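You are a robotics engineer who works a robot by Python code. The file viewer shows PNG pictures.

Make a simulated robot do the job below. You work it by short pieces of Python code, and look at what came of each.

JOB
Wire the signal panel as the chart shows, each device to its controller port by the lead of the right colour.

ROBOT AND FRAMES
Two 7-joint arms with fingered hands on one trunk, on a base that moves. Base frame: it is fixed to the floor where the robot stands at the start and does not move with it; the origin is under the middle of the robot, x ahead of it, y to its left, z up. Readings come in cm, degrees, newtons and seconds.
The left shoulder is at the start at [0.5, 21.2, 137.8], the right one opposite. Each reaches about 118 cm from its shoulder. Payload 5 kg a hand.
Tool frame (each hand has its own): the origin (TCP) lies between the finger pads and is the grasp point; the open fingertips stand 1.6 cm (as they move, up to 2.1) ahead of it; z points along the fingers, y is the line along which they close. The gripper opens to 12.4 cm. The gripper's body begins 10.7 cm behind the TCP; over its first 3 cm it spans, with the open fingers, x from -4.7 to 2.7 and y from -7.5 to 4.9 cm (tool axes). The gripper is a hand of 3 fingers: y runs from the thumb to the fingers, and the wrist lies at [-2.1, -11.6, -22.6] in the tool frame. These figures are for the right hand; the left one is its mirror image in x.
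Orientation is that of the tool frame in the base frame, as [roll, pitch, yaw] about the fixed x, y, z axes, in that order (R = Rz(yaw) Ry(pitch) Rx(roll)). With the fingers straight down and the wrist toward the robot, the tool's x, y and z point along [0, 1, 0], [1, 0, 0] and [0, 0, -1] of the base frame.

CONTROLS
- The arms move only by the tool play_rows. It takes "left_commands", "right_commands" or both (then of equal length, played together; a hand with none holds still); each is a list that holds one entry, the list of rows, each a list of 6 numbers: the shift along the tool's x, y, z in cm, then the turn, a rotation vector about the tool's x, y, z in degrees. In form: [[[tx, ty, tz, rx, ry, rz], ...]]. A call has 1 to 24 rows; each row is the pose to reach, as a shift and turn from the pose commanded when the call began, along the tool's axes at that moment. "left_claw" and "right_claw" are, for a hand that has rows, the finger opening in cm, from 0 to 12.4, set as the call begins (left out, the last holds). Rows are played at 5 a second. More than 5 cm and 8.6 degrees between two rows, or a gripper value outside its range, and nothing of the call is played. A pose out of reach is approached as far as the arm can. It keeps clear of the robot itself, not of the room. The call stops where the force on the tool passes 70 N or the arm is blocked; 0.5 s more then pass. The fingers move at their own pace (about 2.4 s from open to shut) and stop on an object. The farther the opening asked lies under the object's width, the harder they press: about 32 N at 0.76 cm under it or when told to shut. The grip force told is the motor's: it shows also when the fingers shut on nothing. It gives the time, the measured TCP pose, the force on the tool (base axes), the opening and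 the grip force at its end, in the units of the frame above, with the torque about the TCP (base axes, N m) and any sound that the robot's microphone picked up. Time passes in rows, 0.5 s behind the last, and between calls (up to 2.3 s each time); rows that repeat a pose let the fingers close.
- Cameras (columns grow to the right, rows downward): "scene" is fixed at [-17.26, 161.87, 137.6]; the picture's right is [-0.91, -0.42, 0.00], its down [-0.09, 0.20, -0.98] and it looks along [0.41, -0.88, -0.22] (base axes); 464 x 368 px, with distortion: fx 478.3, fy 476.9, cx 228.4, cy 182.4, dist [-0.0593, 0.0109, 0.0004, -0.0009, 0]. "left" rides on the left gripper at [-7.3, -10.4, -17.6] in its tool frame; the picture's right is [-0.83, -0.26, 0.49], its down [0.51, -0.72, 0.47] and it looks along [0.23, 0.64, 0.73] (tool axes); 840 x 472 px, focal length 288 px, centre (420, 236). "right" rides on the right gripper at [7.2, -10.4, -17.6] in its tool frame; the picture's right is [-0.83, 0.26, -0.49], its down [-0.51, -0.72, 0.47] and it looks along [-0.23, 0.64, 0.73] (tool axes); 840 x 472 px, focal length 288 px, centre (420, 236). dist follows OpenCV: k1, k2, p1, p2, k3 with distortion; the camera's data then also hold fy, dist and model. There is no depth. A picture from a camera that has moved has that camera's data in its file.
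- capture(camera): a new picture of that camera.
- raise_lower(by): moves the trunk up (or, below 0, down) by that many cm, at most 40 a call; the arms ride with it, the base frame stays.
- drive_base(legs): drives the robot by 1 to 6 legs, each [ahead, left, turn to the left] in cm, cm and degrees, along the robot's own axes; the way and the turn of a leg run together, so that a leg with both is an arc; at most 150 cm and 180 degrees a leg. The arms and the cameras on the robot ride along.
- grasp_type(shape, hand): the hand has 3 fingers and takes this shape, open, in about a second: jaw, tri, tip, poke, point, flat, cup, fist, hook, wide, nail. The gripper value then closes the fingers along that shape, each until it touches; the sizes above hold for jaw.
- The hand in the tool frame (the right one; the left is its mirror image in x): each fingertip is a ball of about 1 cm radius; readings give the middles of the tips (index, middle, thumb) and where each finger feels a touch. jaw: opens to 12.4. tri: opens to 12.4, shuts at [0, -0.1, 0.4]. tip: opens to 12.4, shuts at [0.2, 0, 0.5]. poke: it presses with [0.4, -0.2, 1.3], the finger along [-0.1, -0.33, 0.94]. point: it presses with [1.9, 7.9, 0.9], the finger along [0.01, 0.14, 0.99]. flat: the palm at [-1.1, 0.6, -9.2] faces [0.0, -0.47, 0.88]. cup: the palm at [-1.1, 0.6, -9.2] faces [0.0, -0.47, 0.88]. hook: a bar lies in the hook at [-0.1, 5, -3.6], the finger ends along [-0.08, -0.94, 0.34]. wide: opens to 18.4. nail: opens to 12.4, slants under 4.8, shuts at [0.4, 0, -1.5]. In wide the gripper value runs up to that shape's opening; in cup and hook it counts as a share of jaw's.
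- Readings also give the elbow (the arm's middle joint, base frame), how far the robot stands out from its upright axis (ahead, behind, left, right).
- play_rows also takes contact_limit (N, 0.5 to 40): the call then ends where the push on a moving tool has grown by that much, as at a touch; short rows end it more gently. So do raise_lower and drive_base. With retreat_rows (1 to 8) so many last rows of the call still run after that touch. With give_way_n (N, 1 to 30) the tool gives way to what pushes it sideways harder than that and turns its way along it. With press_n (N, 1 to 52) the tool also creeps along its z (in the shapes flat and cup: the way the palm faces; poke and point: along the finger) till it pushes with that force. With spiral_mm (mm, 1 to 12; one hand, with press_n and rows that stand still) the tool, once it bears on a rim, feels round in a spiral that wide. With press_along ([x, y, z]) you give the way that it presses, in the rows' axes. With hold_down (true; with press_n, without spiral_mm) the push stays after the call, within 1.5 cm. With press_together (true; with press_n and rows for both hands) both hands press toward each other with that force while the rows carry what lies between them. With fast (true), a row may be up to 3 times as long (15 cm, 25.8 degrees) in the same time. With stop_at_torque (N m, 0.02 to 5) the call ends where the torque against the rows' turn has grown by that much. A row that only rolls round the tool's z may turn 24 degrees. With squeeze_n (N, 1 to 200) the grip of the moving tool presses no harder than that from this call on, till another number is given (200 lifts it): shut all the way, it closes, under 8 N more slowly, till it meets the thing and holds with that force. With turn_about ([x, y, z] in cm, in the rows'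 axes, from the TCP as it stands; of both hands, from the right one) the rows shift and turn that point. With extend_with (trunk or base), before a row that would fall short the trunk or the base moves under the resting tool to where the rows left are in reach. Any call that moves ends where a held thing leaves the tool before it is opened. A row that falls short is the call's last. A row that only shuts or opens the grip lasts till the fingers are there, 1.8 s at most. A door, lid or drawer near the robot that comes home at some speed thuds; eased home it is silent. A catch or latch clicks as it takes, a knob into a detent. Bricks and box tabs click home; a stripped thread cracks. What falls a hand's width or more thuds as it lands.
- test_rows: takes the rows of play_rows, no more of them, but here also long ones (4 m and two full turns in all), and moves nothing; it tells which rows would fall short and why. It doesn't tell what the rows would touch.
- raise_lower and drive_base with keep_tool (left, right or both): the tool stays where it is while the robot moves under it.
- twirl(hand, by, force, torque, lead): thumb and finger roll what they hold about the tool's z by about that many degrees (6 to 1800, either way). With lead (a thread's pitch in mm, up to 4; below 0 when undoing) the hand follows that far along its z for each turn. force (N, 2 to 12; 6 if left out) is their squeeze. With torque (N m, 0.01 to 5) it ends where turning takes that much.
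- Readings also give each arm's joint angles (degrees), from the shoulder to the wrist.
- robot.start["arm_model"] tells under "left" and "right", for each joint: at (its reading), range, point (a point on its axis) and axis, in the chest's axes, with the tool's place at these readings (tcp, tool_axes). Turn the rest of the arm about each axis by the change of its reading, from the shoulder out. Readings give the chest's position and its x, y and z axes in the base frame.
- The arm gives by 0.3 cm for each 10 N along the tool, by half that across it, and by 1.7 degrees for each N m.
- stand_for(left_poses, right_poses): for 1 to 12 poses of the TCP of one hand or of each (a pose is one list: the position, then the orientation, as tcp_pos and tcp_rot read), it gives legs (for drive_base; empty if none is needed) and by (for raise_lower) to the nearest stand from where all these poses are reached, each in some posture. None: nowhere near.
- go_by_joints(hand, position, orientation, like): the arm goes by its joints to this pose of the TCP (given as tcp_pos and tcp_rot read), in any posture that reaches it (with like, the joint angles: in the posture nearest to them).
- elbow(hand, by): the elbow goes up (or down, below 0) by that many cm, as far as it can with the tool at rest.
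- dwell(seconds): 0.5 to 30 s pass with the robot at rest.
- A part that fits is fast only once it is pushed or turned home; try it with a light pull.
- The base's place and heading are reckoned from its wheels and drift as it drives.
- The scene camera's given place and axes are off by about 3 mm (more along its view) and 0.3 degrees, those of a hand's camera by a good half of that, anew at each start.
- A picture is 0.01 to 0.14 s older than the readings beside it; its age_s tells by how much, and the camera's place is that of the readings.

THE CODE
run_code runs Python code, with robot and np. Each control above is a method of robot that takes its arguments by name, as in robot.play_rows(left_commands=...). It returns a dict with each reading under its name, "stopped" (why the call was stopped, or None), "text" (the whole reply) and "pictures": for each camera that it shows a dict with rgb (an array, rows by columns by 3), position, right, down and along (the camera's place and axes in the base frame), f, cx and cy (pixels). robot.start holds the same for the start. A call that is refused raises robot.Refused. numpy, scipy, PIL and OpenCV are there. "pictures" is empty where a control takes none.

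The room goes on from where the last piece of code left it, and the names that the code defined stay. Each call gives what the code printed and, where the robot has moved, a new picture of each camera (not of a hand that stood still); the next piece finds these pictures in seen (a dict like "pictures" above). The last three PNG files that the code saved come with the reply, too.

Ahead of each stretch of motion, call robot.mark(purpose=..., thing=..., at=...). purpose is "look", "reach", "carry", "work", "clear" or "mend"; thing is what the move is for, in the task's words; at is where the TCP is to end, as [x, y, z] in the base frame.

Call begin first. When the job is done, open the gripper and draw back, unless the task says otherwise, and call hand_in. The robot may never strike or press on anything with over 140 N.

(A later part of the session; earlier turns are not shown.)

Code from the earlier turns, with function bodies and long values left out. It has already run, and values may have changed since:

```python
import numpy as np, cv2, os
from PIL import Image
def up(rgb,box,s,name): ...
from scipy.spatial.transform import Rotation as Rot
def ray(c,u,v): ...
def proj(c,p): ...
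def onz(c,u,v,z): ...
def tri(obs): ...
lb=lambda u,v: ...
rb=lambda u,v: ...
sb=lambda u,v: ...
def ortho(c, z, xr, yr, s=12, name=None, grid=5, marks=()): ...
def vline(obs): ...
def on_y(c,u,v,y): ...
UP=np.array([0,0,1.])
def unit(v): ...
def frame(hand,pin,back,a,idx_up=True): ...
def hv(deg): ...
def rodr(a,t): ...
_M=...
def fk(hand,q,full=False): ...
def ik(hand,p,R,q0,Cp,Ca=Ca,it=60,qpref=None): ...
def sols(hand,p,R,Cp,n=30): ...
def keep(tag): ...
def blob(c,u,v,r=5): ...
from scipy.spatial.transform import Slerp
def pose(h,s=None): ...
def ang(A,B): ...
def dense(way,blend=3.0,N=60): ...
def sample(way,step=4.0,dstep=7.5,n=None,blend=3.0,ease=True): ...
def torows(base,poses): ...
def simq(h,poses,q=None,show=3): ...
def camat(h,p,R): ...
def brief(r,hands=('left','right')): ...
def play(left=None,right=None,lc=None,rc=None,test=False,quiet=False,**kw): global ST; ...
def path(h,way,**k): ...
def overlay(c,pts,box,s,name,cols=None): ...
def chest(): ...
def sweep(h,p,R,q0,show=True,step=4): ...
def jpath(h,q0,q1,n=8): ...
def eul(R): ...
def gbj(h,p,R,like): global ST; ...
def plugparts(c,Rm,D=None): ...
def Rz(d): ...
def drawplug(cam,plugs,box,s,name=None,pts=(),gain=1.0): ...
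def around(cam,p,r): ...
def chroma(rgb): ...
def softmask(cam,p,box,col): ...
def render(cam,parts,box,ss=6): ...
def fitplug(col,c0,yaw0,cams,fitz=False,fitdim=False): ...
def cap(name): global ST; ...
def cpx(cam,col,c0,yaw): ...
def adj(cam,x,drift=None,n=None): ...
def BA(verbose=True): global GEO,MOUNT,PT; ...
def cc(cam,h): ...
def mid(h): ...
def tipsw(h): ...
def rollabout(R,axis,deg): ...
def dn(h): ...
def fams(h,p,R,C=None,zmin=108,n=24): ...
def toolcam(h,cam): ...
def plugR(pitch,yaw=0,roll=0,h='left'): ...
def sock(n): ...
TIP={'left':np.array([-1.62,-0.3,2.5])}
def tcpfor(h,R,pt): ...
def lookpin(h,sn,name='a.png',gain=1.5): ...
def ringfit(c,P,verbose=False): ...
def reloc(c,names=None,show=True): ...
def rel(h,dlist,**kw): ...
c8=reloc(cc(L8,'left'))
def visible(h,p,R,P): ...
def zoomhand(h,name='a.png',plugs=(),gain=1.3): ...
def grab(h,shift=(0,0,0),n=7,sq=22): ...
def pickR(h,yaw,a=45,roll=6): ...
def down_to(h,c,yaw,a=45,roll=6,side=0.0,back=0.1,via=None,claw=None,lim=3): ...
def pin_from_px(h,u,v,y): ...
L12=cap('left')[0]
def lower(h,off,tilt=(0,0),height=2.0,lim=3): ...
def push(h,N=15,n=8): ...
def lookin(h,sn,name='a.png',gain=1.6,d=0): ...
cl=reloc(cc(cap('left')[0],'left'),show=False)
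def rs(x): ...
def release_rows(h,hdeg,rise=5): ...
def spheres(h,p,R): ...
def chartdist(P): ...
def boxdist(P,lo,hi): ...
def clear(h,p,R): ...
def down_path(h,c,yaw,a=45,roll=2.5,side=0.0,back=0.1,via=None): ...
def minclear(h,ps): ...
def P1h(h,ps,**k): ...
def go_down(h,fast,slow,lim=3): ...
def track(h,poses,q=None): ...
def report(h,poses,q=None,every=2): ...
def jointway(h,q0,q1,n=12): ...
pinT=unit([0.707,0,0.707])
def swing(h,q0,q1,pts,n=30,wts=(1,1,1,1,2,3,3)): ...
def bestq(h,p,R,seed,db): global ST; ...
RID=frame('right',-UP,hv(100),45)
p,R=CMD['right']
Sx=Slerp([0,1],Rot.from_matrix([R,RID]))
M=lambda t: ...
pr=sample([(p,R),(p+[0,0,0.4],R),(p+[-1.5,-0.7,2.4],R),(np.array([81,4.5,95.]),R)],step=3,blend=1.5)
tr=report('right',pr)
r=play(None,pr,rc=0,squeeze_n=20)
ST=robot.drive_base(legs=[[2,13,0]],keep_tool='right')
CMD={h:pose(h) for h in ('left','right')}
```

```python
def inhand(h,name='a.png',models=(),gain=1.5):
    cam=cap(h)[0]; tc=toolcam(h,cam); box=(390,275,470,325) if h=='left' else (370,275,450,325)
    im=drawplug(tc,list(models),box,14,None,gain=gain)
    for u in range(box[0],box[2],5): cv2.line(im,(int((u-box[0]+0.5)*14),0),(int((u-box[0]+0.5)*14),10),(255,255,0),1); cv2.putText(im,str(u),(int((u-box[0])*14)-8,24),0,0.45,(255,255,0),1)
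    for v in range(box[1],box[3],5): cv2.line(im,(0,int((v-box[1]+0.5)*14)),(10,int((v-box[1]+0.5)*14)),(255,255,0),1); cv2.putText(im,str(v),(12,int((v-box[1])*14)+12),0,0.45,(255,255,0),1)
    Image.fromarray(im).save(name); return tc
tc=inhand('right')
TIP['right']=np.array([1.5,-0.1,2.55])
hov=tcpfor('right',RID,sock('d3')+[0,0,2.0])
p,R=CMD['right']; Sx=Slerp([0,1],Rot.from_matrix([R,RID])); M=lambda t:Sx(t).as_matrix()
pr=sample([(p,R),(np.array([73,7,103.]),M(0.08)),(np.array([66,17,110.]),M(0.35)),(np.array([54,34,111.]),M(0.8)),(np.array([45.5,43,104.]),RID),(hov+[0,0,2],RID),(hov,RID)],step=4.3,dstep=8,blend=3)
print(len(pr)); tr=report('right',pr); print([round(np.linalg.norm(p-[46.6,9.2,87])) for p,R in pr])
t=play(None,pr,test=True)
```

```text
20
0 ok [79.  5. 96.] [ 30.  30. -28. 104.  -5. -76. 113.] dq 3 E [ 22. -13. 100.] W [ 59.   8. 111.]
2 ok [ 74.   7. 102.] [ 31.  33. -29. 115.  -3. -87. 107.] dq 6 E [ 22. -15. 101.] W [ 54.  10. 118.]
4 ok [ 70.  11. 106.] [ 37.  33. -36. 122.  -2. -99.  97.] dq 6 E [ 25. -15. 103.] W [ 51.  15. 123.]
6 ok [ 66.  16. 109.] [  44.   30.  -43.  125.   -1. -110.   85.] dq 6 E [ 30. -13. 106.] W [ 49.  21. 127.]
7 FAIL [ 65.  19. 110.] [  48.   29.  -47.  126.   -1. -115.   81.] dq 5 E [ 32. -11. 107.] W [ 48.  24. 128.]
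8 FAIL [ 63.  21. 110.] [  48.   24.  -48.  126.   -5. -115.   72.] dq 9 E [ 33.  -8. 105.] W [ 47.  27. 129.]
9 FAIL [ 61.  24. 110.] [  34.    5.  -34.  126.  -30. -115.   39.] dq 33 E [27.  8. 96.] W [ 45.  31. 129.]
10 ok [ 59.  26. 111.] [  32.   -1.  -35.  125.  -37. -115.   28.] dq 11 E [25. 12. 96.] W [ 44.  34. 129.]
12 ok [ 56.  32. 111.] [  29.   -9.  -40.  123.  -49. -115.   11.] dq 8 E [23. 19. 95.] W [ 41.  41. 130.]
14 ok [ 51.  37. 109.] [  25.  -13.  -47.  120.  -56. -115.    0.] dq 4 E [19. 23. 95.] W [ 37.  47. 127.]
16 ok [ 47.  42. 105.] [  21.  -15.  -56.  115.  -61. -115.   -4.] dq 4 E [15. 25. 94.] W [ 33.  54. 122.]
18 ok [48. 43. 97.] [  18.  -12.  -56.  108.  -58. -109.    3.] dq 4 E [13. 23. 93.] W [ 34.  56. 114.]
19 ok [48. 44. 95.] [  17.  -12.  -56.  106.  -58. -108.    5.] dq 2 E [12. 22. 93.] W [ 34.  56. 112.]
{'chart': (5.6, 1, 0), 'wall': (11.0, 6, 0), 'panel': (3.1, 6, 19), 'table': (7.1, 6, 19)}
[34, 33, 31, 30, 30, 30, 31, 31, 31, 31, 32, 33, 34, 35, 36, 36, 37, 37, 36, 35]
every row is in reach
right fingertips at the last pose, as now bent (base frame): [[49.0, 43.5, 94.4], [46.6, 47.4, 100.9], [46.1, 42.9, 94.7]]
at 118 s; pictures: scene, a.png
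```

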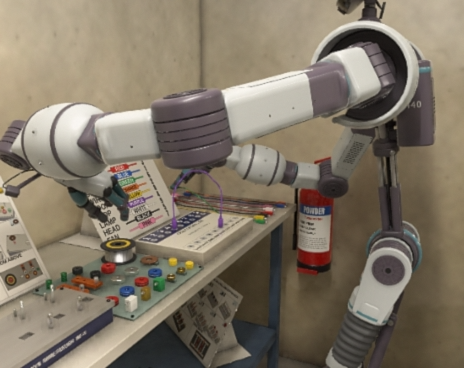

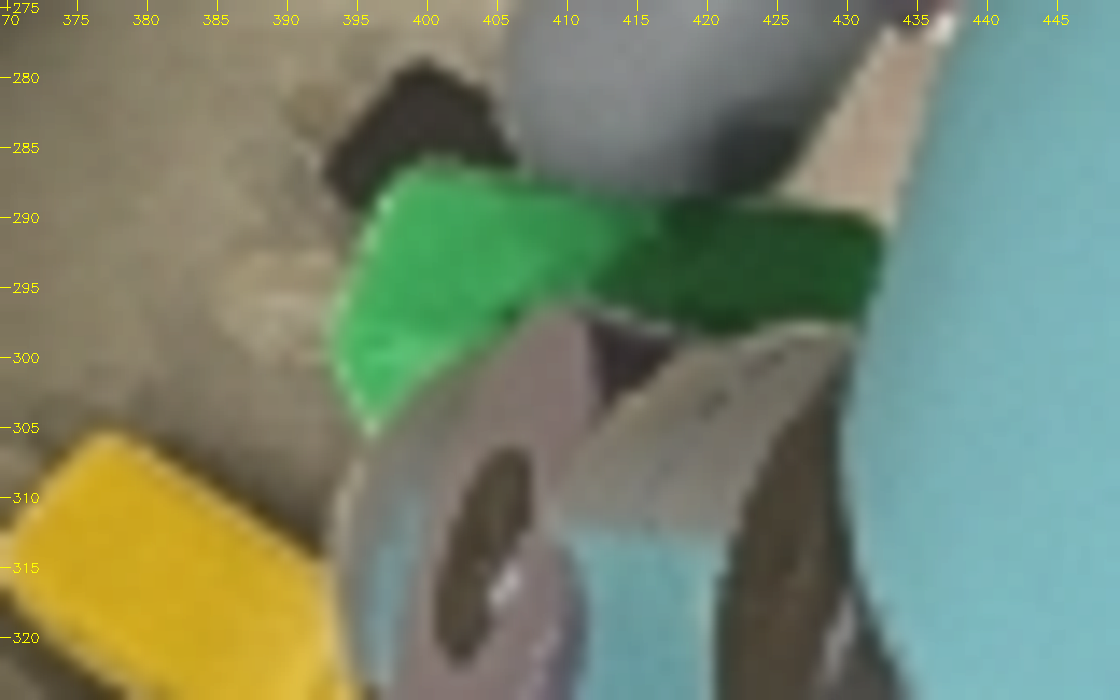

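```python
def slerp(A,B,t): return Slerp([0,1],Rot.from_matrix([A,B]))(t).as_matrix()
best=None
for hv_ in (130,145,160):
    Rv=frame('right',-UP,hv(hv_),38)
    pr=sample([(p,R),(np.array([73,7,102.]),slerp(R,Rv,0.15)),(np.array([66,17,109.]),slerp(R,Rv,0.55)),(np.array([55,33,110.5]),Rv),(np.array([45.5,43,103.]),slerp(Rv,RID,0.7)),(hov+[0,0,2],RID),(hov,RID)],step=4.5,dstep=8.3,blend=3)
    tr=track('right',pr); print(hv_,len(pr),all(t['ok'] for t in tr),min(t['q'][5] for t in tr).round(),min(t['E'][1] for t in tr).round(),max(t['dq'] for t in tr).round(),tr[-1]['q'].round(),tr[-1]['E'].round())
    if hv_==145: best=pr
```

```text
130 23 False -115.0 -18.0 32.0 [  21.   -9.  -59.  106.  -53. -112.    8.] [16. 20. 93.]
145 24 False -115.0 -21.0 25.0 [  23.   -8.  -61.  106.  -52. -113.    9.] [17. 20. 93.]
160 27 False -115.0 -24.0 24.0 [  23.   -8.  -61.  106.  -51. -114.   10.] [17. 19. 93.]
at 118 s; pictures: none, as the robot has not moved
```

```python
C,A=chest()
def bestpost(h,p,R,seed,zmin=0):
    res=sweep(h,p,R,seed,show=False); rg=_M[h]['rg']; res=[x for x in res if x[1][2]>zmin] or res
    return max(res,key=lambda x:np.min(np.minimum(x[0]-rg[:,0],rg[:,1]-x[0])))[0]
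pa=np.array([45.8,43.3,101.])
q1=bestpost('right',pa,RID,[16,-11,-53,104,-57,-103,6]); print(q1)
sw=swing('right',ST['right_joint angles'],q1,[p,(73,7,103),(66,17,110),(54,34,111),(45.5,42,105),pa],wts=(1,1,1,1,2,5,2))
pr=sample([(p,R)]+sw[1:]+[(hov+[-0.5,0,2.5],RID),(hov,RID)],step=4.5,dstep=8.2,blend=1); print(len(pr)); tr=report('right',pr)
print([np.round(R_@pinT,1).tolist() for p_,R_ in pr[::3]])
t=play(None,pr,test=True)
```

```text
[  13.43  -17.06  -54.27  111.54  -65.54 -107.42   -4.62]
19
0 ok [80.  5. 96.] [ 30.  30. -29. 103.  -7. -74. 113.] dq 3 E [ 22. -13. 100.] W [ 59.   8. 111.]
2 ok [ 75.   7. 101.] [ 30.  36. -34. 114. -12. -80. 105.] dq 6 E [ 21. -17. 102.] W [ 53.  11. 114.]
4 ok [ 70.  12. 106.] [ 33.  36. -41. 124. -18. -88.  95.] dq 5 E [ 22. -17. 103.] W [ 48.  16. 118.]
6 ok [ 65.  18. 110.] [ 38.  32. -49. 130. -23. -98.  83.] dq 6 E [ 26. -14. 103.] W [ 43.  23. 121.]
8 ok [ 60.  25. 110.] [  42.   26.  -58.  132.  -26. -109.   71.] dq 6 E [ 30.  -8. 103.] W [ 38.  30. 123.]
10 FAIL [ 55.  33. 111.] [  39.   13.  -60.  132.  -34. -115.   51.] dq 15 E [29.  2. 99.] W [ 34.  38. 125.]
12 ok [ 50.  38. 108.] [  30.    0.  -58.  128.  -46. -115.   27.] dq 10 E [23. 13. 94.] W [ 31.  44. 124.]
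14 ok [ 47.  41. 105.] [  23.   -8.  -59.  122.  -54. -115.   11.] dq 7 E [17. 19. 93.] W [ 30.  50. 123.]
16 ok [ 46.  43. 101.] [  20.  -12.  -59.  112.  -58. -115.    0.] dq 5 E [15. 23. 93.] W [ 32.  55. 119.]
18 ok [48. 44. 95.] [  19.  -10.  -58.  106.  -56. -109.    6.] dq 2 E [14. 21. 93.] W [ 34.  56. 112.]
{'chart': (5.6, 1, 0), 'wall': (10.7, 6, 0), 'panel': (3.1, 6, 18), 'table': (7.1, 6, 18)}
[[0.9, 0.4, -0.0], [0.8, 0.5, -0.2], [0.7, 0.6, -0.3], [0.6, 0.6, -0.6], [0.3, 0.4, -0.8], [0.1, 0.1, -1.0], [0.0, -0.0, -1.0]]
every row is in reach
right fingertips at the last pose, as now bent (base frame): [[49.0, 43.5, 94.4], [46.6, 47.4, 100.9], [46.1, 42.9, 94.7]]
at 118 s; pictures: scene
```

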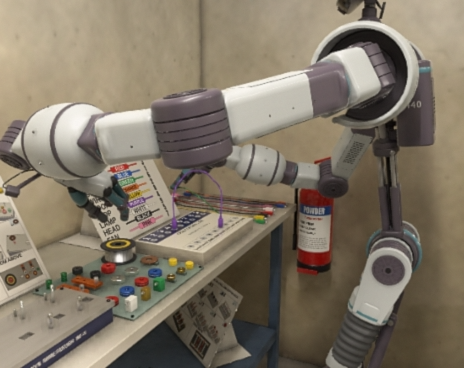

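```python
r=play(None,pr); print(r['right_fingertips'])
def hoverlook(h,sn,name='a.png',gain=1.5):
    cam=cap(h)[0]; c=reloc(cc(cam,h)); box=(395,265,495,335) if h=='left' else (345,265,445,335); s=12
    im=overlay(c,[sock(sn)+[0,0,z] for z in (0,1,2,3,4,5)],box,s,None); im=np.clip(im*gain,0,255).astype(np.uint8)
    for u in range(box[0],box[2],5): cv2.line(im,(int((u-box[0]+0.5)*s),0),(int((u-box[0]+0.5)*s),10),(255,255,0),1); cv2.putText(im,str(u),(int((u-box[0])*s)-8,24),0,0.45,(255,255,0),1)
    for v in range(box[1],box[3],5): cv2.line(im,(0,int((v-box[1]+0.5)*s)),(10,int((v-box[1]+0.5)*s)),(255,255,0),1); cv2.putText(im,str(v),(12,int((v-box[1])*s)+12),0,0.45,(255,255,0),1)
    Image.fromarray(im).save(name); return cam,c
def scenelook(sn,name='b.png',r=22,s=20):
    cs=cc(cap('scene')[0],'scene'); b=around(cs,sock(sn)+[0,0,3],r)
    overlay(cs,[sock(sn)+[0,0,z] for z in (0,1,2,3,4,5,6)],b,s,name); return cs,b
cam,c=hoverlook('right','d3'); cs,b=scenelook('d3')
```

```text
right err [-0.24  0.01  0.09] 0.29
t 122.3 stopped: None
right p [47.42, 43.52, 94.95] rot [-179.6, 45.0, 100.2] F [-0.2, 0.5, -0.1] w 1.02 g 9.4 q [24.2, -7.4, -61.8, 106.1, -49.7, -115.0, 10.4] elb [17.9, 18.69, 93.27]
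  | right_touch: [[0.32, 0.71, 0.5], -, [0.13, -0.67, 0.31]]
  | right joints allow a turn about the tool's z of: [60.0, -60.0]
  | stops so far: 1
[[0.25, 1.32, 0.52], [-1.21, -0.25, -7.07], [0.17, -1.47, 0.28]]
reloc [('c1', [-0.02, -0.14]), ('c2', [-0.02, -0.15]), ('c3', [-0.02, -0.17]), ('d1', [-0.05, -0.15]), ('d2', [-0.05, -0.16]), ('d3', [-0.06, -0.18]), ('d4', [-0.06, -0.17]), ('d5', [-0.06, -0.19]), ('d8', [-0.05, -0.2]), ('d9', [-0.05, -0.2])] [ 0.1   0.14 -0.04 -0.02 -0.   -0.03] 0.14179325789888253
at 123 s; pictures: scene, right, a.png, b.png
```

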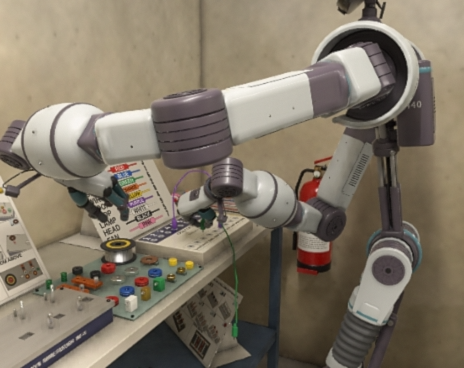

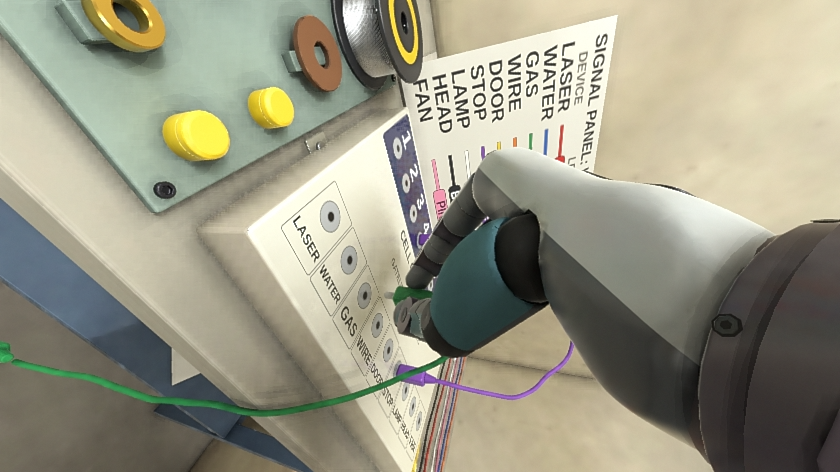

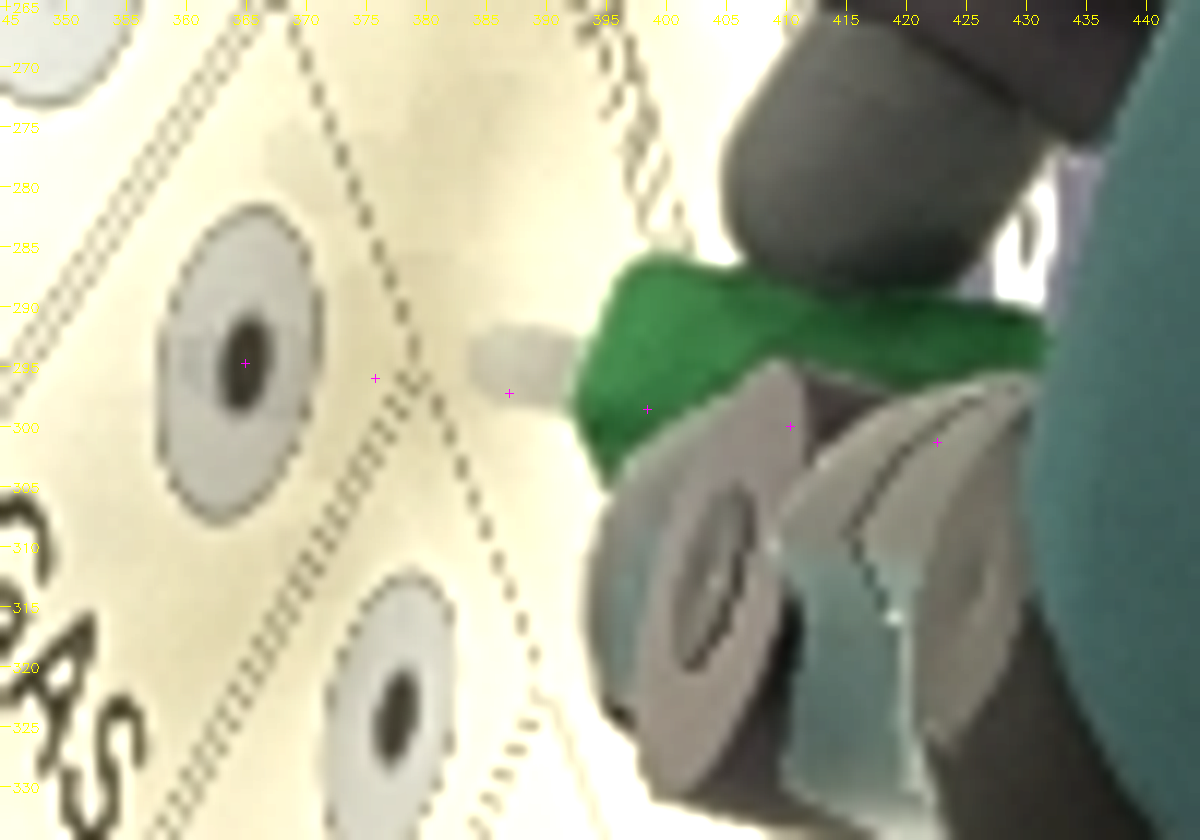

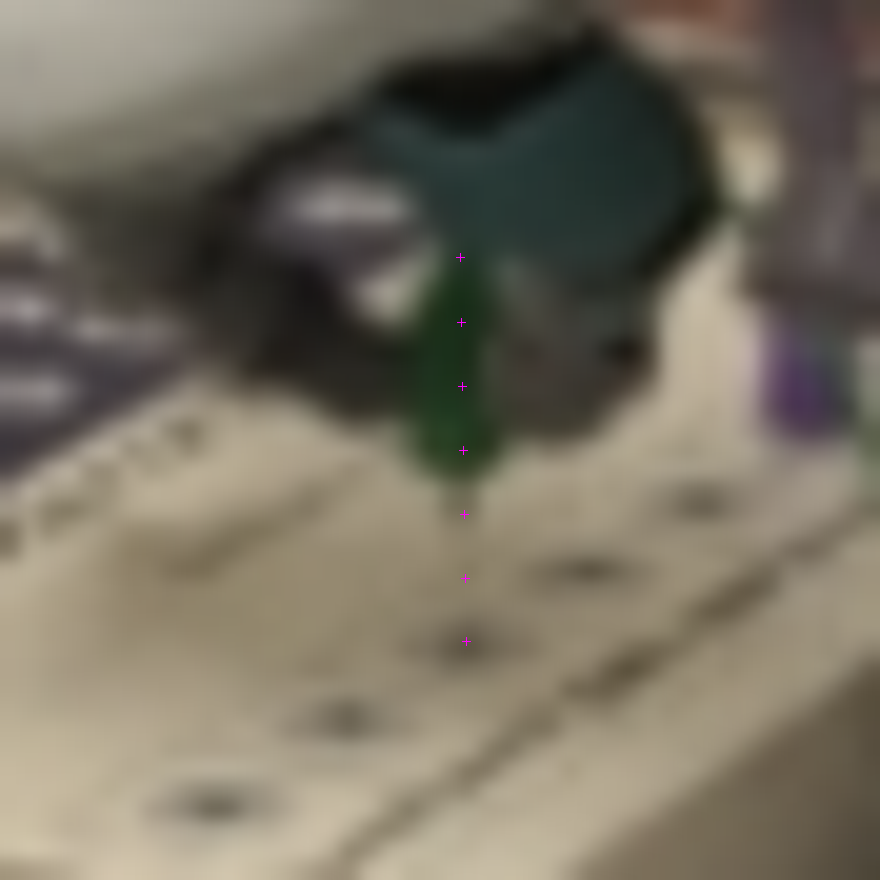

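```python
robot.mark(purpose='work',thing='green plug into GAS',at=[47.3,43.4,92.2])
r=lower('right',(0.11,0.09),height=1.7)
def lookmouth(h,sn,name='a.png',gain=1.4):
    c=reloc(cc(cap(h)[0],h),show=False); box=(415,275,485,325) if h=='left' else (355,275,425,325)
    im=overlay(c,[sock(sn)+[0,0,z] for z in (0,1,2,3)],box,10,None); Image.fromarray(np.clip(im*gain,0,255).astype(np.uint8)).save(name); return c
c=lookmouth('right','d3')
```

```text
right err [-0.02 -0.23  0.62] 0.15
t 125.5 stopped: stopped in row 9 (right hand): the force on the tool changed by as much as was asked; the commanded pose now lies on the row's line, as far along as the tool got
right p [47.53, 43.19, 92.78] rot [-179.8, 45.0, 100.2] F [-0.6, -0.7, 0.5] w 1.26 g 12.0 q [25.5, -5.2, -63.8, 105.0, -46.5, -115.2, 14.5] elb [18.86, 17.02, 93.15]
  | right_touch: [[0.33, 0.74, 0.49], -, [0.13, -0.78, 0.28]]
  | right joints allow a turn about the tool's z of: [60.0, -70.0]
  | stops so far: 1
  | stopped in row 9 (right hand): the force on the tool changed by as much as was asked; the commanded pose now lies on the row's line, as far along as the tool got
sank 2.0815771482951106
at 126 s; pictures: scene, right, a.png
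```

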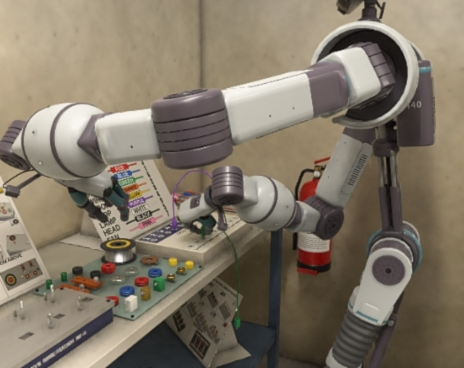

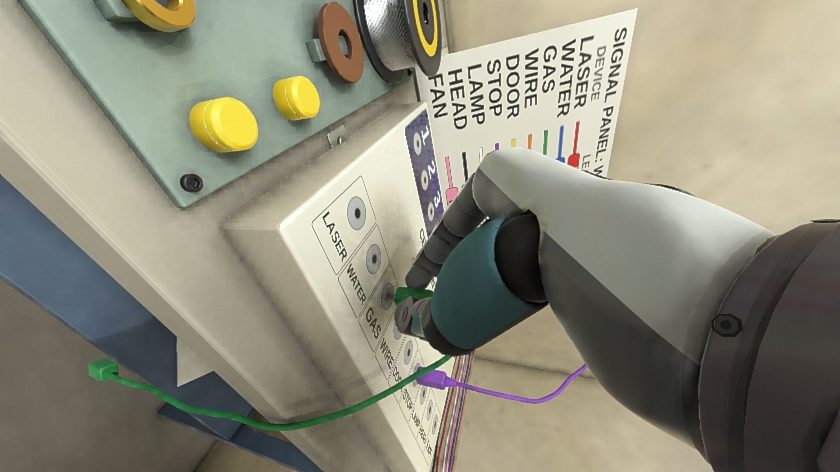

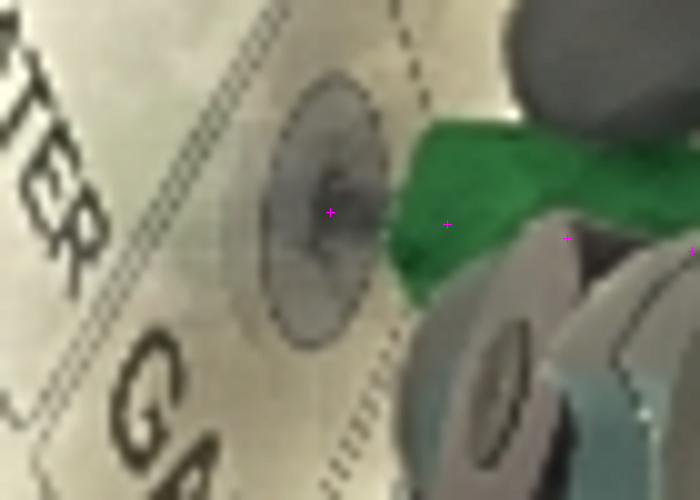

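```python
def push(h,hdeg,N=15,n=8,lean=0.2,extra=(0,0)):
    p,R=CMD[h]; d=-lean*hv(hdeg)+np.r_[extra,0]
    ps=[(p+d*f,R) for f in (0.3,0.6)]+[(p+d,R)]*(n-2)
    r=P1h(h,ps,press_n=N,press_along=dn(h)); print('SNAP' if 'snap' in r['text'] else 'no snap',r[h+'_fingertips']); return r
r=push('right',100)
c=lookin('right','d3')
```

```text
right err [-0.04  0.35 -0.67] 0.25
t 129.8 stopped: None
right p [47.52, 43.34, 92.11] rot [179.8, 44.8, 99.9] F [0.8, 2.6, 14.3] w 1.17 g 19.8 q [25.2, -5.1, -63.9, 104.5, -46.7, -114.4, 15.2] elb [18.34, 17.08, 93.4]
  | left_mean force: [0.25, 0.1, 0.02]
  | right_mean force: [1.22, 2.67, 12.49]
  | right_touch: [[0.24, 0.67, 0.55], -, [0.02, -0.57, 0.28]]
  | right joints allow a turn about the tool's z of: [60.0, -70.0]
  | stops so far: 1
no snap [[0.39, 1.34, 0.53], [-1.21, -0.25, -7.07], [-0.09, -1.45, 0.28]]
at 130 s; pictures: scene, right, a.png
```

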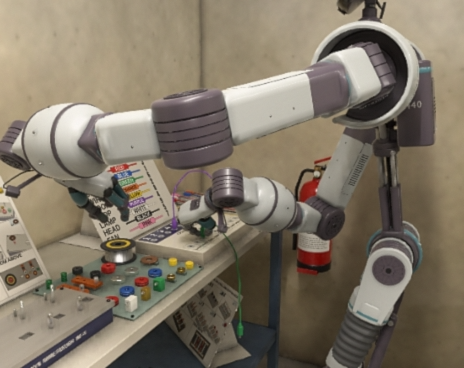

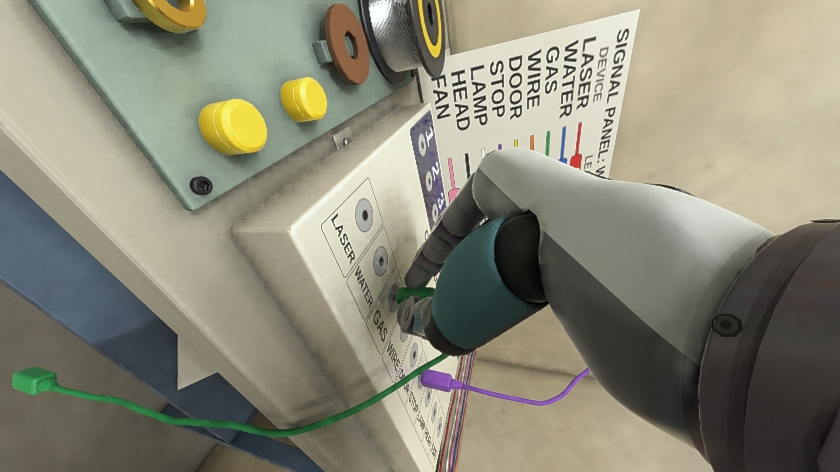

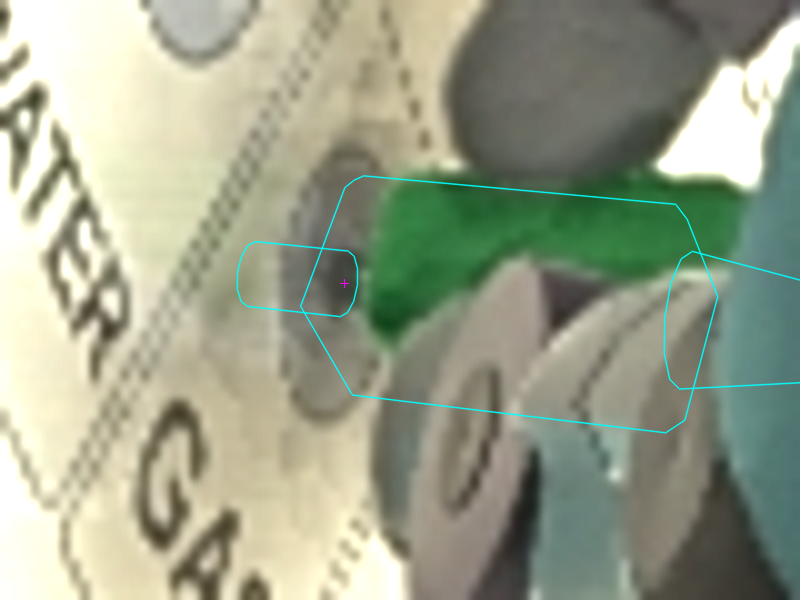

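```python
r=push('right',100,N=17,n=6,lean=0.3,extra=(-0.15,0))
c=lookin('right','d3')
```

```text
right err [ 0.01  0.16 -0.33] 0.18
t 134.0 stopped: None
right p [47.43, 43.2, 91.78] rot [179.6, 44.7, 99.8] F [-0.8, 6.6, 13.6] w 1.18 g 20.0 q [24.8, -4.9, -63.9, 104.6, -46.7, -114.1, 15.5] elb [18.41, 17.08, 92.8]
  | left_mean force: [0.14, 0.03, 0.03]
  | right_mean force: [-0.09, 5.9, 15.35]
  | right_touch: [[0.34, 0.7, 0.51], -, [0.0, -0.7, 0.32]]
  | right joints allow a turn about the tool's z of: [60.0, -70.0]
  | heard: snap
  | stops so far: 1
SNAP [[0.39, 1.34, 0.53], [-1.21, -0.25, -7.07], [0.06, -1.44, 0.33]]
at 134 s; pictures: scene, right, a.png
```

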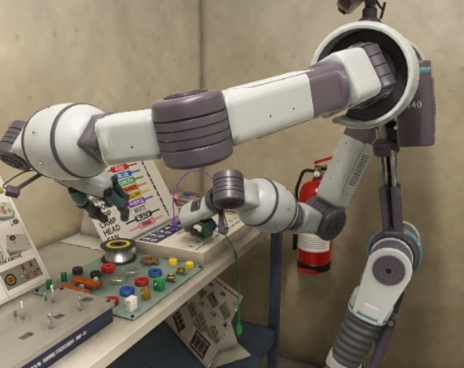

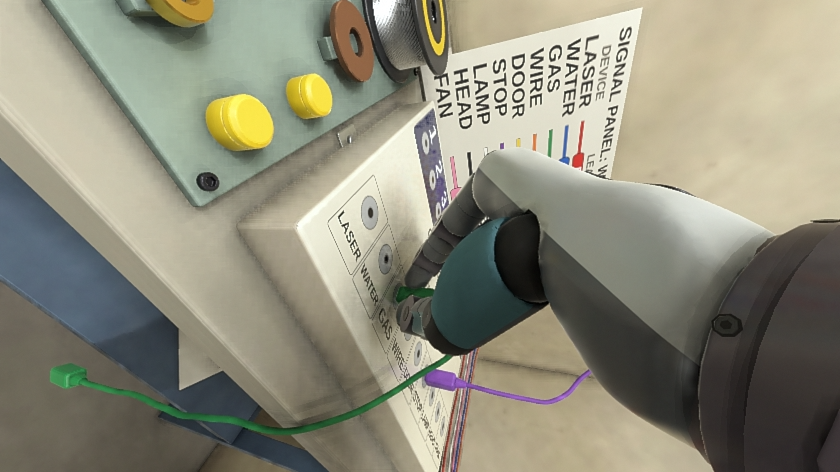

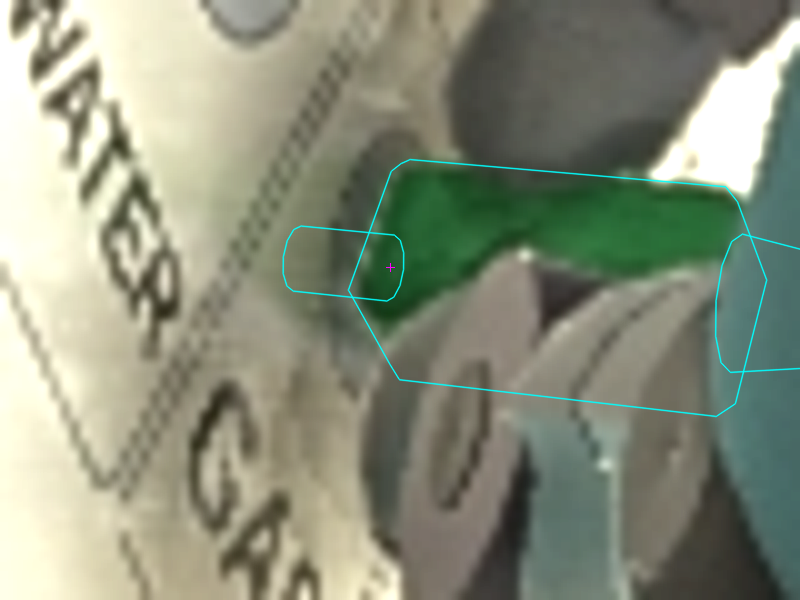

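```python
print('hanging',tri([(cc(seen['scene'],'scene'),239.5,328),(cc(seen['right'],'right'),67,376)]))
robot.mark(purpose='clear',thing='green plug in GAS',at=[32,50,92])
hold,(p,R),p1=release_rows('right',100,rise=4.5)
Rv=frame('right',-UP,hv(110),48)
pr=hold+sample([(p,R),(p1,R),(np.array([40,50,97.]),Rv),(np.array([30,49,91.]),Rv),(np.array([27,48,80.]),Rv)],step=3.8,blend=2)
print(len(pr)); tr=report('right',pr)
t=play(None,pr,test=True)
```

```text
hanging (array([36.74, 39.97, 61.17]), [0.04, 0.04])
14
0 ok [47. 43. 92.] [  25.   -5.  -64.  105.  -47. -114.   16.] dq 0 E [18. 17. 93.] W [ 33.  55. 109.]
2 ok [47. 43. 92.] [  25.   -5.  -64.  105.  -47. -114.   16.] dq 0 E [18. 17. 93.] W [ 33.  55. 109.]
4 ok [46. 46. 96.] [  24.  -10.  -63.  106.  -51. -115.    9.] dq 5 E [17. 21. 94.] W [ 32.  58. 114.]
6 ok [40. 50. 97.] [  20.  -10.  -69.  111.  -51. -115.    8.] dq 3 E [14. 22. 93.] W [ 25.  59. 115.]
8 ok [34. 49. 93.] [  15.   -8.  -75.  112.  -55. -115.   12.] dq 3 E [10. 20. 92.] W [ 19.  58. 112.]
10 ok [29. 49. 89.] [  11.   -4.  -78.  111.  -57. -113.   18.] dq 4 E [ 6. 17. 91.] W [ 14.  57. 107.]
12 ok [27. 48. 82.] [   8.   -1.  -79.  106.  -56. -109.   26.] dq 4 E [ 4. 14. 90.] W [ 12.  57. 100.]
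13 ok [27. 48. 80.] [   7.   -1.  -79.  104.  -56. -107.   28.] dq 2 E [ 3. 14. 90.] W [11. 57. 98.]
{'chart': (20.6, 11, 0), 'wall': (38.7, 11, 0), 'panel': (0.0, 6, 0), 'table': (-7.8, 6, 13)}
every row is in reach
right fingertips at the last pose, as now bent (base frame): [[28.2, 48.2, 79.5], [25.3, 51.3, 86.3], [25.7, 47.1, 80.0]]
at 134 s; pictures: scene
```

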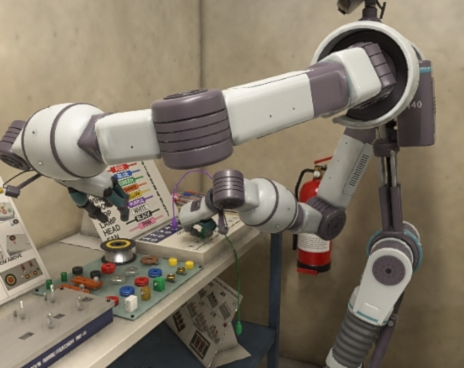

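```python
def clear(h,p,R):
    P,r=spheres(h,np.array(p,float),R); out={}
    for n,d in (('chart',chartdist(P)),('wall',93.0-P[:,0]),('panel',boxdist(P,(42.4,17.4,84),(65.1,53,90))),('table',boxdist(P,(39.1,-20,82),(93,150,86.05)))):
        i=np.argmin(d-r); out[n]=(round(float(d[i]-r[i]),1),int(i))
    return out
cs=cc(seen['scene'],'scene'); print('hip',on_y(cs,386,270,43),on_y(cs,368,270,43),'waist',on_y(cs,378,200,31))
print('lower chart',[tri([(cs,*a),(cc(seen['right'],'right'),*b)]) for a,b in [((250,354),(180,389))]], on_y(cs,243,296,15),on_y(cs,218,277,15))
Rv=frame('right',-UP,hv(105),48)
pr=hold+sample([(p,R),(p1,R),(np.array([40,49,96.5]),Rv),(np.array([31,48.5,91.]),Rv),(np.array([30.5,48,76.]),Rv),(np.array([33,47,66.]),Rv)],step=3.8,blend=2)
print(len(pr)); tr=report('right',pr+[(np.array([36.7,40.3,61.5]),Rv)])
t=play(None,pr+[(np.array([35,44,63.5]),Rv),(np.array([36.7,40.3,61.5]),Rv)],test=True)
print(visible('right',(33,47,66),Rv,(36.7,40,61.2)))
```

```text
hip [-5.26 43.   89.16] [-0.79 43.   88.38] waist [ -0.46  31.   104.22]
lower chart [(array([45.98,  8.  , 31.02]), [0.35, 0.35])] [46.5  15.   58.81] [56.63 15.   64.39]
17
0 ok [47. 43. 92.] [  25.   -5.  -64.  105.  -47. -114.   16.] dq 0 E [18. 17. 93.] W [ 33.  55. 109.]
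2 ok [47. 43. 92.] [  25.   -5.  -64.  105.  -47. -114.   16.] dq 0 E [18. 17. 93.] W [ 33.  55. 109.]
4 ok [46. 46. 96.] [  23.  -10.  -63.  106.  -52. -115.    9.] dq 5 E [17. 21. 94.] W [ 32.  58. 114.]
6 ok [40. 49. 96.] [  17.  -11.  -68.  110.  -55. -115.    9.] dq 3 E [12. 22. 93.] W [ 25.  59. 114.]
8 ok [33. 49. 92.] [  12.   -9.  -73.  111.  -59. -115.   13.] dq 3 E [ 7. 20. 91.] W [ 18.  59. 111.]
10 ok [31. 48. 86.] [   8.   -5.  -74.  107.  -58. -111.   21.] dq 4 E [ 4. 18. 91.] W [ 16.  58. 104.]
12 ok [31. 48. 79.] [   7.   -3.  -74.  100.  -57. -105.   29.] dq 4 E [ 3. 16. 90.] W [16. 58. 97.]
14 ok [32. 48. 71.] [  7.  -3. -72.  91. -55. -99.  36.] dq 4 E [ 3. 15. 90.] W [17. 58. 90.]
16 ok [33. 47. 66.] [  8.  -3. -71.  84. -53. -94.  41.] dq 3 E [ 4. 16. 90.] W [18. 57. 84.]
17 ok [37. 40. 62.] [  9.   3. -68.  83. -50. -88.  43.] dq 6 E [ 5. 11. 90.] W [22. 50. 80.]
{'chart': (20.6, 11, 0), 'wall': (38.7, 11, 0), 'panel': (0.0, 6, 0), 'table': (1.7, 11, 11)}
right hand would fall short: row 9, 10 (row 9: the arm would meet the robot's body; short by 0.8 cm and 0.0 degrees; another posture of the arm reaches the last pose; with extend_with the robot looks for a place from which the rows are in reach)
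right fingertips at the last pose, as now bent (base frame): [[37.9, 40.3, 61.0], [35.2, 43.7, 67.7], [35.2, 39.4, 61.5]]
(array([404., 321.]), -9)
at 134 s; pictures: scene
```

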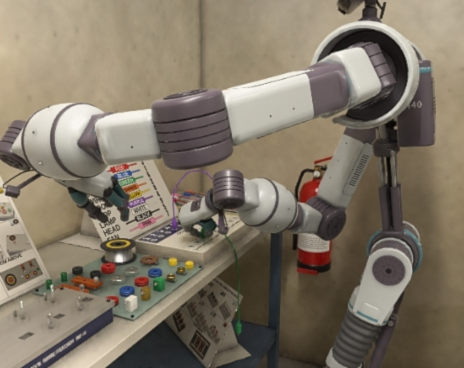

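```python
import io,contextlib
def test1(h,ps):
    with contextlib.redirect_stdout(io.StringIO()): t=P1h(h,ps,test=True)
    return t['text'].split('\n')[0][:200]
for hh,a,x,y in [(105,48,32.3,48),(95,48,31.7,48),(85,48,31.3,47),(120,48,33.6,47),(135,48,35,47),(105,55,32.3,48),(95,55,31.7,46),(150,48,35.5,46)]:
    Rv=frame('right',-UP,hv(hh),a)
    pr=hold+sample([(p,R),(p1,R),(np.array([40,y+1,96.5]),Rv),(np.array([x,y,92.]),Rv),(np.array([x,y,74.]),Rv),(np.array([x+2,y-2,65.]),Rv),(np.array([36.7,40.3,61.5]),Rv)],step=3.8,blend=1.5)
    print(hh,a,x,y,len(pr),minclear('right',pr[5:])['table'],test1('right',pr))
```

```text
105 48 32.3 48 19 (0.1, 11, 6) right hand would fall short: row 9 (row 9: the arm would meet the robot's body; short by 0.8 cm and 0.0 degrees; another posture of the arm reaches the last pose; with extend_with the robot looks for 
95 48 31.7 48 19 (0.3, 11, 6) right hand would fall short: row 8, 9, 10, 11, 12, 13, 14, 15, 16, 17, 18, 19 (row 8: the arm would meet the robot's body; short by 2.9 cm and 0.0 degrees; another posture of the arm reaches the last 
85 48 31.3 47 19 (0.5, 11, 6) right hand would fall short: row 7, 8, 9, 10, 11, 12, 13, 14, 15, 16, 17, 18, 19 (row 7: the arm would meet the robot's body; short by 2.0 cm and 3.0 degrees; another posture of the arm reaches the la
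120 48 33.6 47 19 (-0.3, 11, 6) every row is in reach
135 48 35 47 21 (-0.5, 11, 8) every row is in reach
105 55 32.3 48 19 (-0.0, 11, 6) every row is in reach
95 55 31.7 46 19 (0.3, 11, 6) right hand would fall short: row 8, 9, 10, 11, 12, 13, 14 (row 8: the arm would meet the robot's body; short by 3.5 cm and 0.0 degrees; another posture of the arm reaches the last pose; with extend_wi
150 48 35.5 46 22 (0.4, 11, 10) every row is in reach
at 134 s; pictures: scene
```

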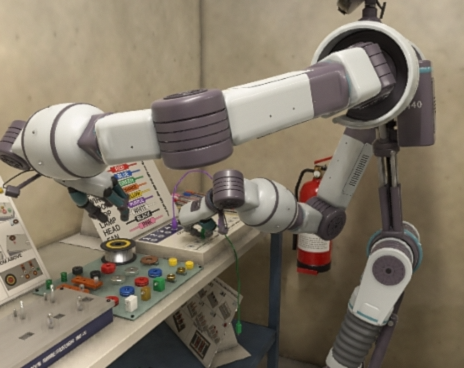

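```python
Rv=frame('right',-UP,hv(130),55)
hp=np.array([36.7,40,61.2]); pre=hp-8*Rv[:,2]+[-0.5,0.5,0]; print(pre)
pr=hold+sample([(p,R),(p1,R),(np.array([39.5,48.5,97.]),slerp(R,Rv,0.6)),(np.array([32.5,47,93.]),Rv),(np.array([32.5,46.5,75.]),Rv),(pre,Rv)],step=3.8,blend=1.5)
print(len(pr),minclear('right',pr[5:]),test1('right',pr))
assert minclear('right',pr[5:])['table'][0]>1 and test1('right',pr).startswith('every')
r=play(None,pr[:6],rc=2.8,quiet=True); assert not r['stopped']
robot.mark(purpose='reach',thing='green lead, hanging plug',at=[36.7,40,61.5])
r=play(None,pr[6:],rc=5)
```

```text
[33.25 44.02 67.75]
17 {'chart': (26.6, 11, 0), 'wall': (43.1, 11, 0), 'panel': (4.6, 11, 5), 'table': (1.3, 11, 7)} every row is in reach
right err [-0.27 -0.09 -0.29] 0.21
t 138.8 stopped: None
right p [32.98, 43.93, 67.46] rot [-179.8, 34.9, 130.2] F [0.0, 0.1, -0.5] w 4.58 g 0.1 q [11.2, 13.1, -76.9, 102.2, -40.8, -78.3, 29.8] elb [6.55, 2.24, 90.47]
  | right joints allow a turn about the tool's z of: [20.0, -210.0]
  | stops so far: 1
at 139 s; pictures: scene, right
```

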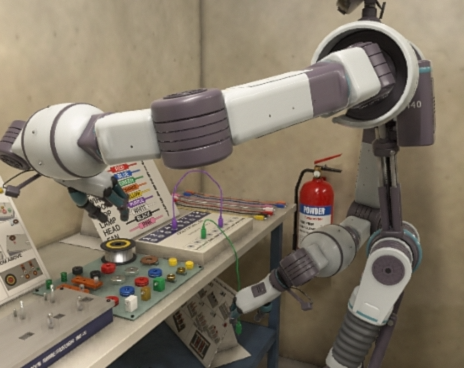

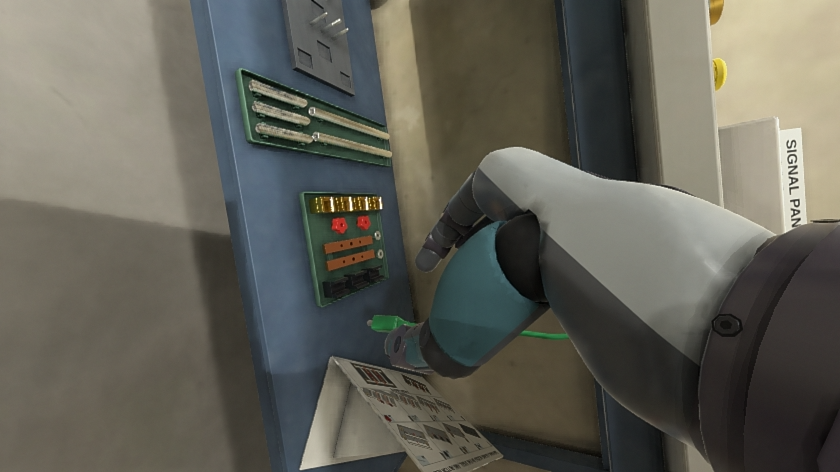

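```python
REF=dict(green=(50,150,70),yellow=(200,170,30),red=(190,40,35),blue=(40,80,170),orange=(200,100,35),pink=(210,115,150),purple=(120,60,150))
def colmask(rgb,col):
    ch=chroma(rgb); cf=chroma(np.array(REF[col],float)); n=np.linalg.norm(ch,axis=-1)
    return ((ch@cf)/(n*np.linalg.norm(cf)+1e-6)>0.93)&(n>0.45*np.linalg.norm(cf))
def findplug(cam,P0,col,rad=5):
    dist=(np.array(P0)-cam['position'])@cam['along']; r=int(cam['f']*rad/dist); b=around(cam,P0,r); s=6
    w=np.array(Image.fromarray(np.asarray(cam['rgb']).astype(np.uint8)).crop(b).resize((2*r*s,2*r*s),Image.BICUBIC))
    m=colmask(w,col).astype(np.uint8); k=max(3,int(cam['f']*0.85/dist*s))
    m=cv2.morphologyEx(m,cv2.MORPH_OPEN,cv2.getStructuringElement(cv2.MORPH_ELLIPSE,(k,k)))
    if m.sum()==0: return None
    Y,X=np.nonzero(m); return b[0]+(X.mean()+0.5)/s-0.5,b[1]+(Y.mean()+0.5)/s-0.5
def watch(h,P0,col,n=5):
    out=[]
    for i in range(n):
        a,ra=cap(h); b,rb=cap('scene'); a=cc(a,h); b=cc(b,'scene'); ua=findplug(a,P0,col); ub=findplug(b,P0,col)
        if ua and ub:
            P,e=tri([(a,*ua),(b,*ub)]); out.append(P); print(ra.get('taken'),P,e)
        else: print(ua,ub)
    return out,a,b
o,a,b=watch('right',(36.7,40,61.2),'green',8)
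```

```text
[37.28 39.72 60.82] [0.03, 0.03]
 [37.29 39.72 60.77] [0.01, 0.01]
 [37.31 39.74 60.87] [0.06, 0.06]
 [37.32 39.73 60.9 ] [0.04, 0.04]
 [37.3  39.74 60.89] [0.06, 0.06]
 [37.31 39.74 60.87] [0.06, 0.06]
 [37.28 39.75 60.91] [0.06, 0.06]
 [37.3  39.74 60.91] [0.03, 0.03]
at 139 s; pictures: none, as the robot has not moved
```

```python
ST=robot.dwell(seconds=0.5)
o,a,b=watch('right',(37.3,39.7,60.9),'green',1); hp=o[0]
def hangR(az,tilt=(0,0)):
    y=hv(az); B=np.column_stack([-UP,y,np.cross(-UP,y)]); return Rot.from_rotvec(np.radians([-tilt[1],tilt[0],0])).as_matrix()@B
bx=around(a,hp,28)
ims=[drawplug(a,[(hp,hangR(az))],bx,9,None,gain=1.5) for az in (10,40,70)]
Image.fromarray(np.hstack(ims)).save('a.png')
drawplug(b,[(hp,hangR(40))],around(b,hp,18),18,'b.png',gain=1.6);
```

```text
[37.29 39.76 60.9 ] [0.06, 0.06]
at 139 s; pictures: scene, a.png, b.png
```

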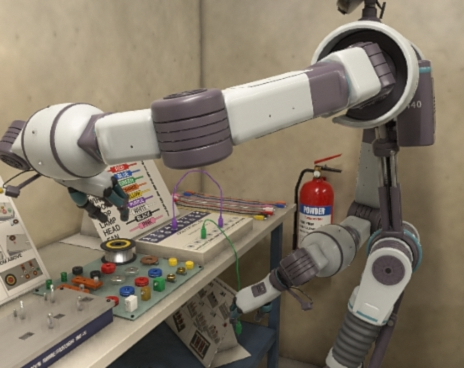

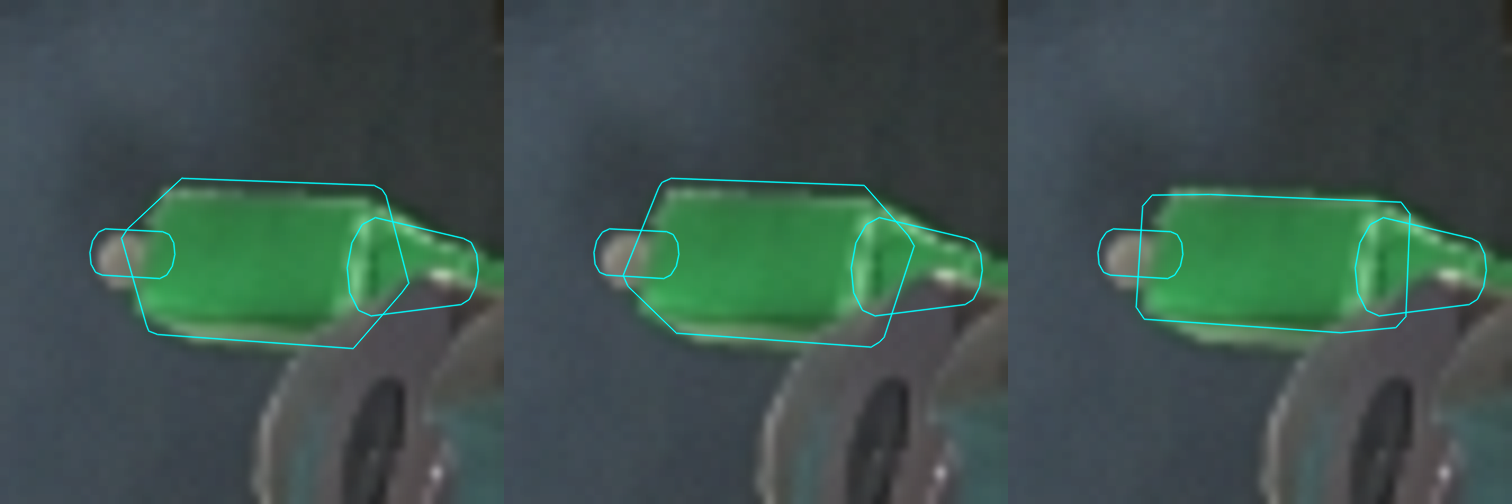

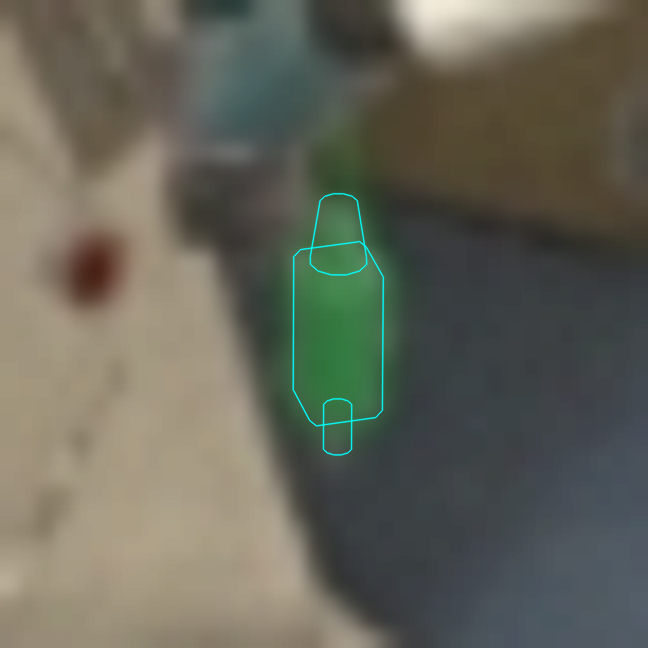

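```python
Rg=frame('right',-UP,hv(142),55)
MIDC=np.array([0.15,-0.1,0.42])
g=hp+[0,0,0.1]-Rg@MIDC
pr=path('right',[(g-3*Rg[:,2]+[0,0,-0.5],Rg),(g,Rg)],step=2.2,blend=1)
print(minclear('right',pr),test1('right',pr))
r=play(None,pr+[pr[-1]])
c=zoomhand('right',plugs=[(hp,hangR(60))]); print(np.array(tipsw('right'))[[0,2]].mean(0)-hp)
```

```text
{'chart': (37.8, 11, 0), 'wall': (51.4, 11, 4), 'panel': (10.4, 16, 0), 'table': (6.8, 16, 0)} every row is in reach
right err [0.07 0.32 0.14] 0.29
t 140.7 stopped: None
right p [37.33, 40.23, 61.57] rot [-179.7, 35.1, 142.3] F [0.2, 0.0, 0.4] w 4.58 g 0.0 q [16.3, 20.1, -78.3, 97.7, -35.5, -62.0, 28.9] elb [10.61, -3.48, 92.15]
  | right joints allow a turn about the tool's z of: [40.0, -240.0]
  | stops so far: 1
[0.19 0.26 0.25]
at 141 s; pictures: scene, right, a.png
```

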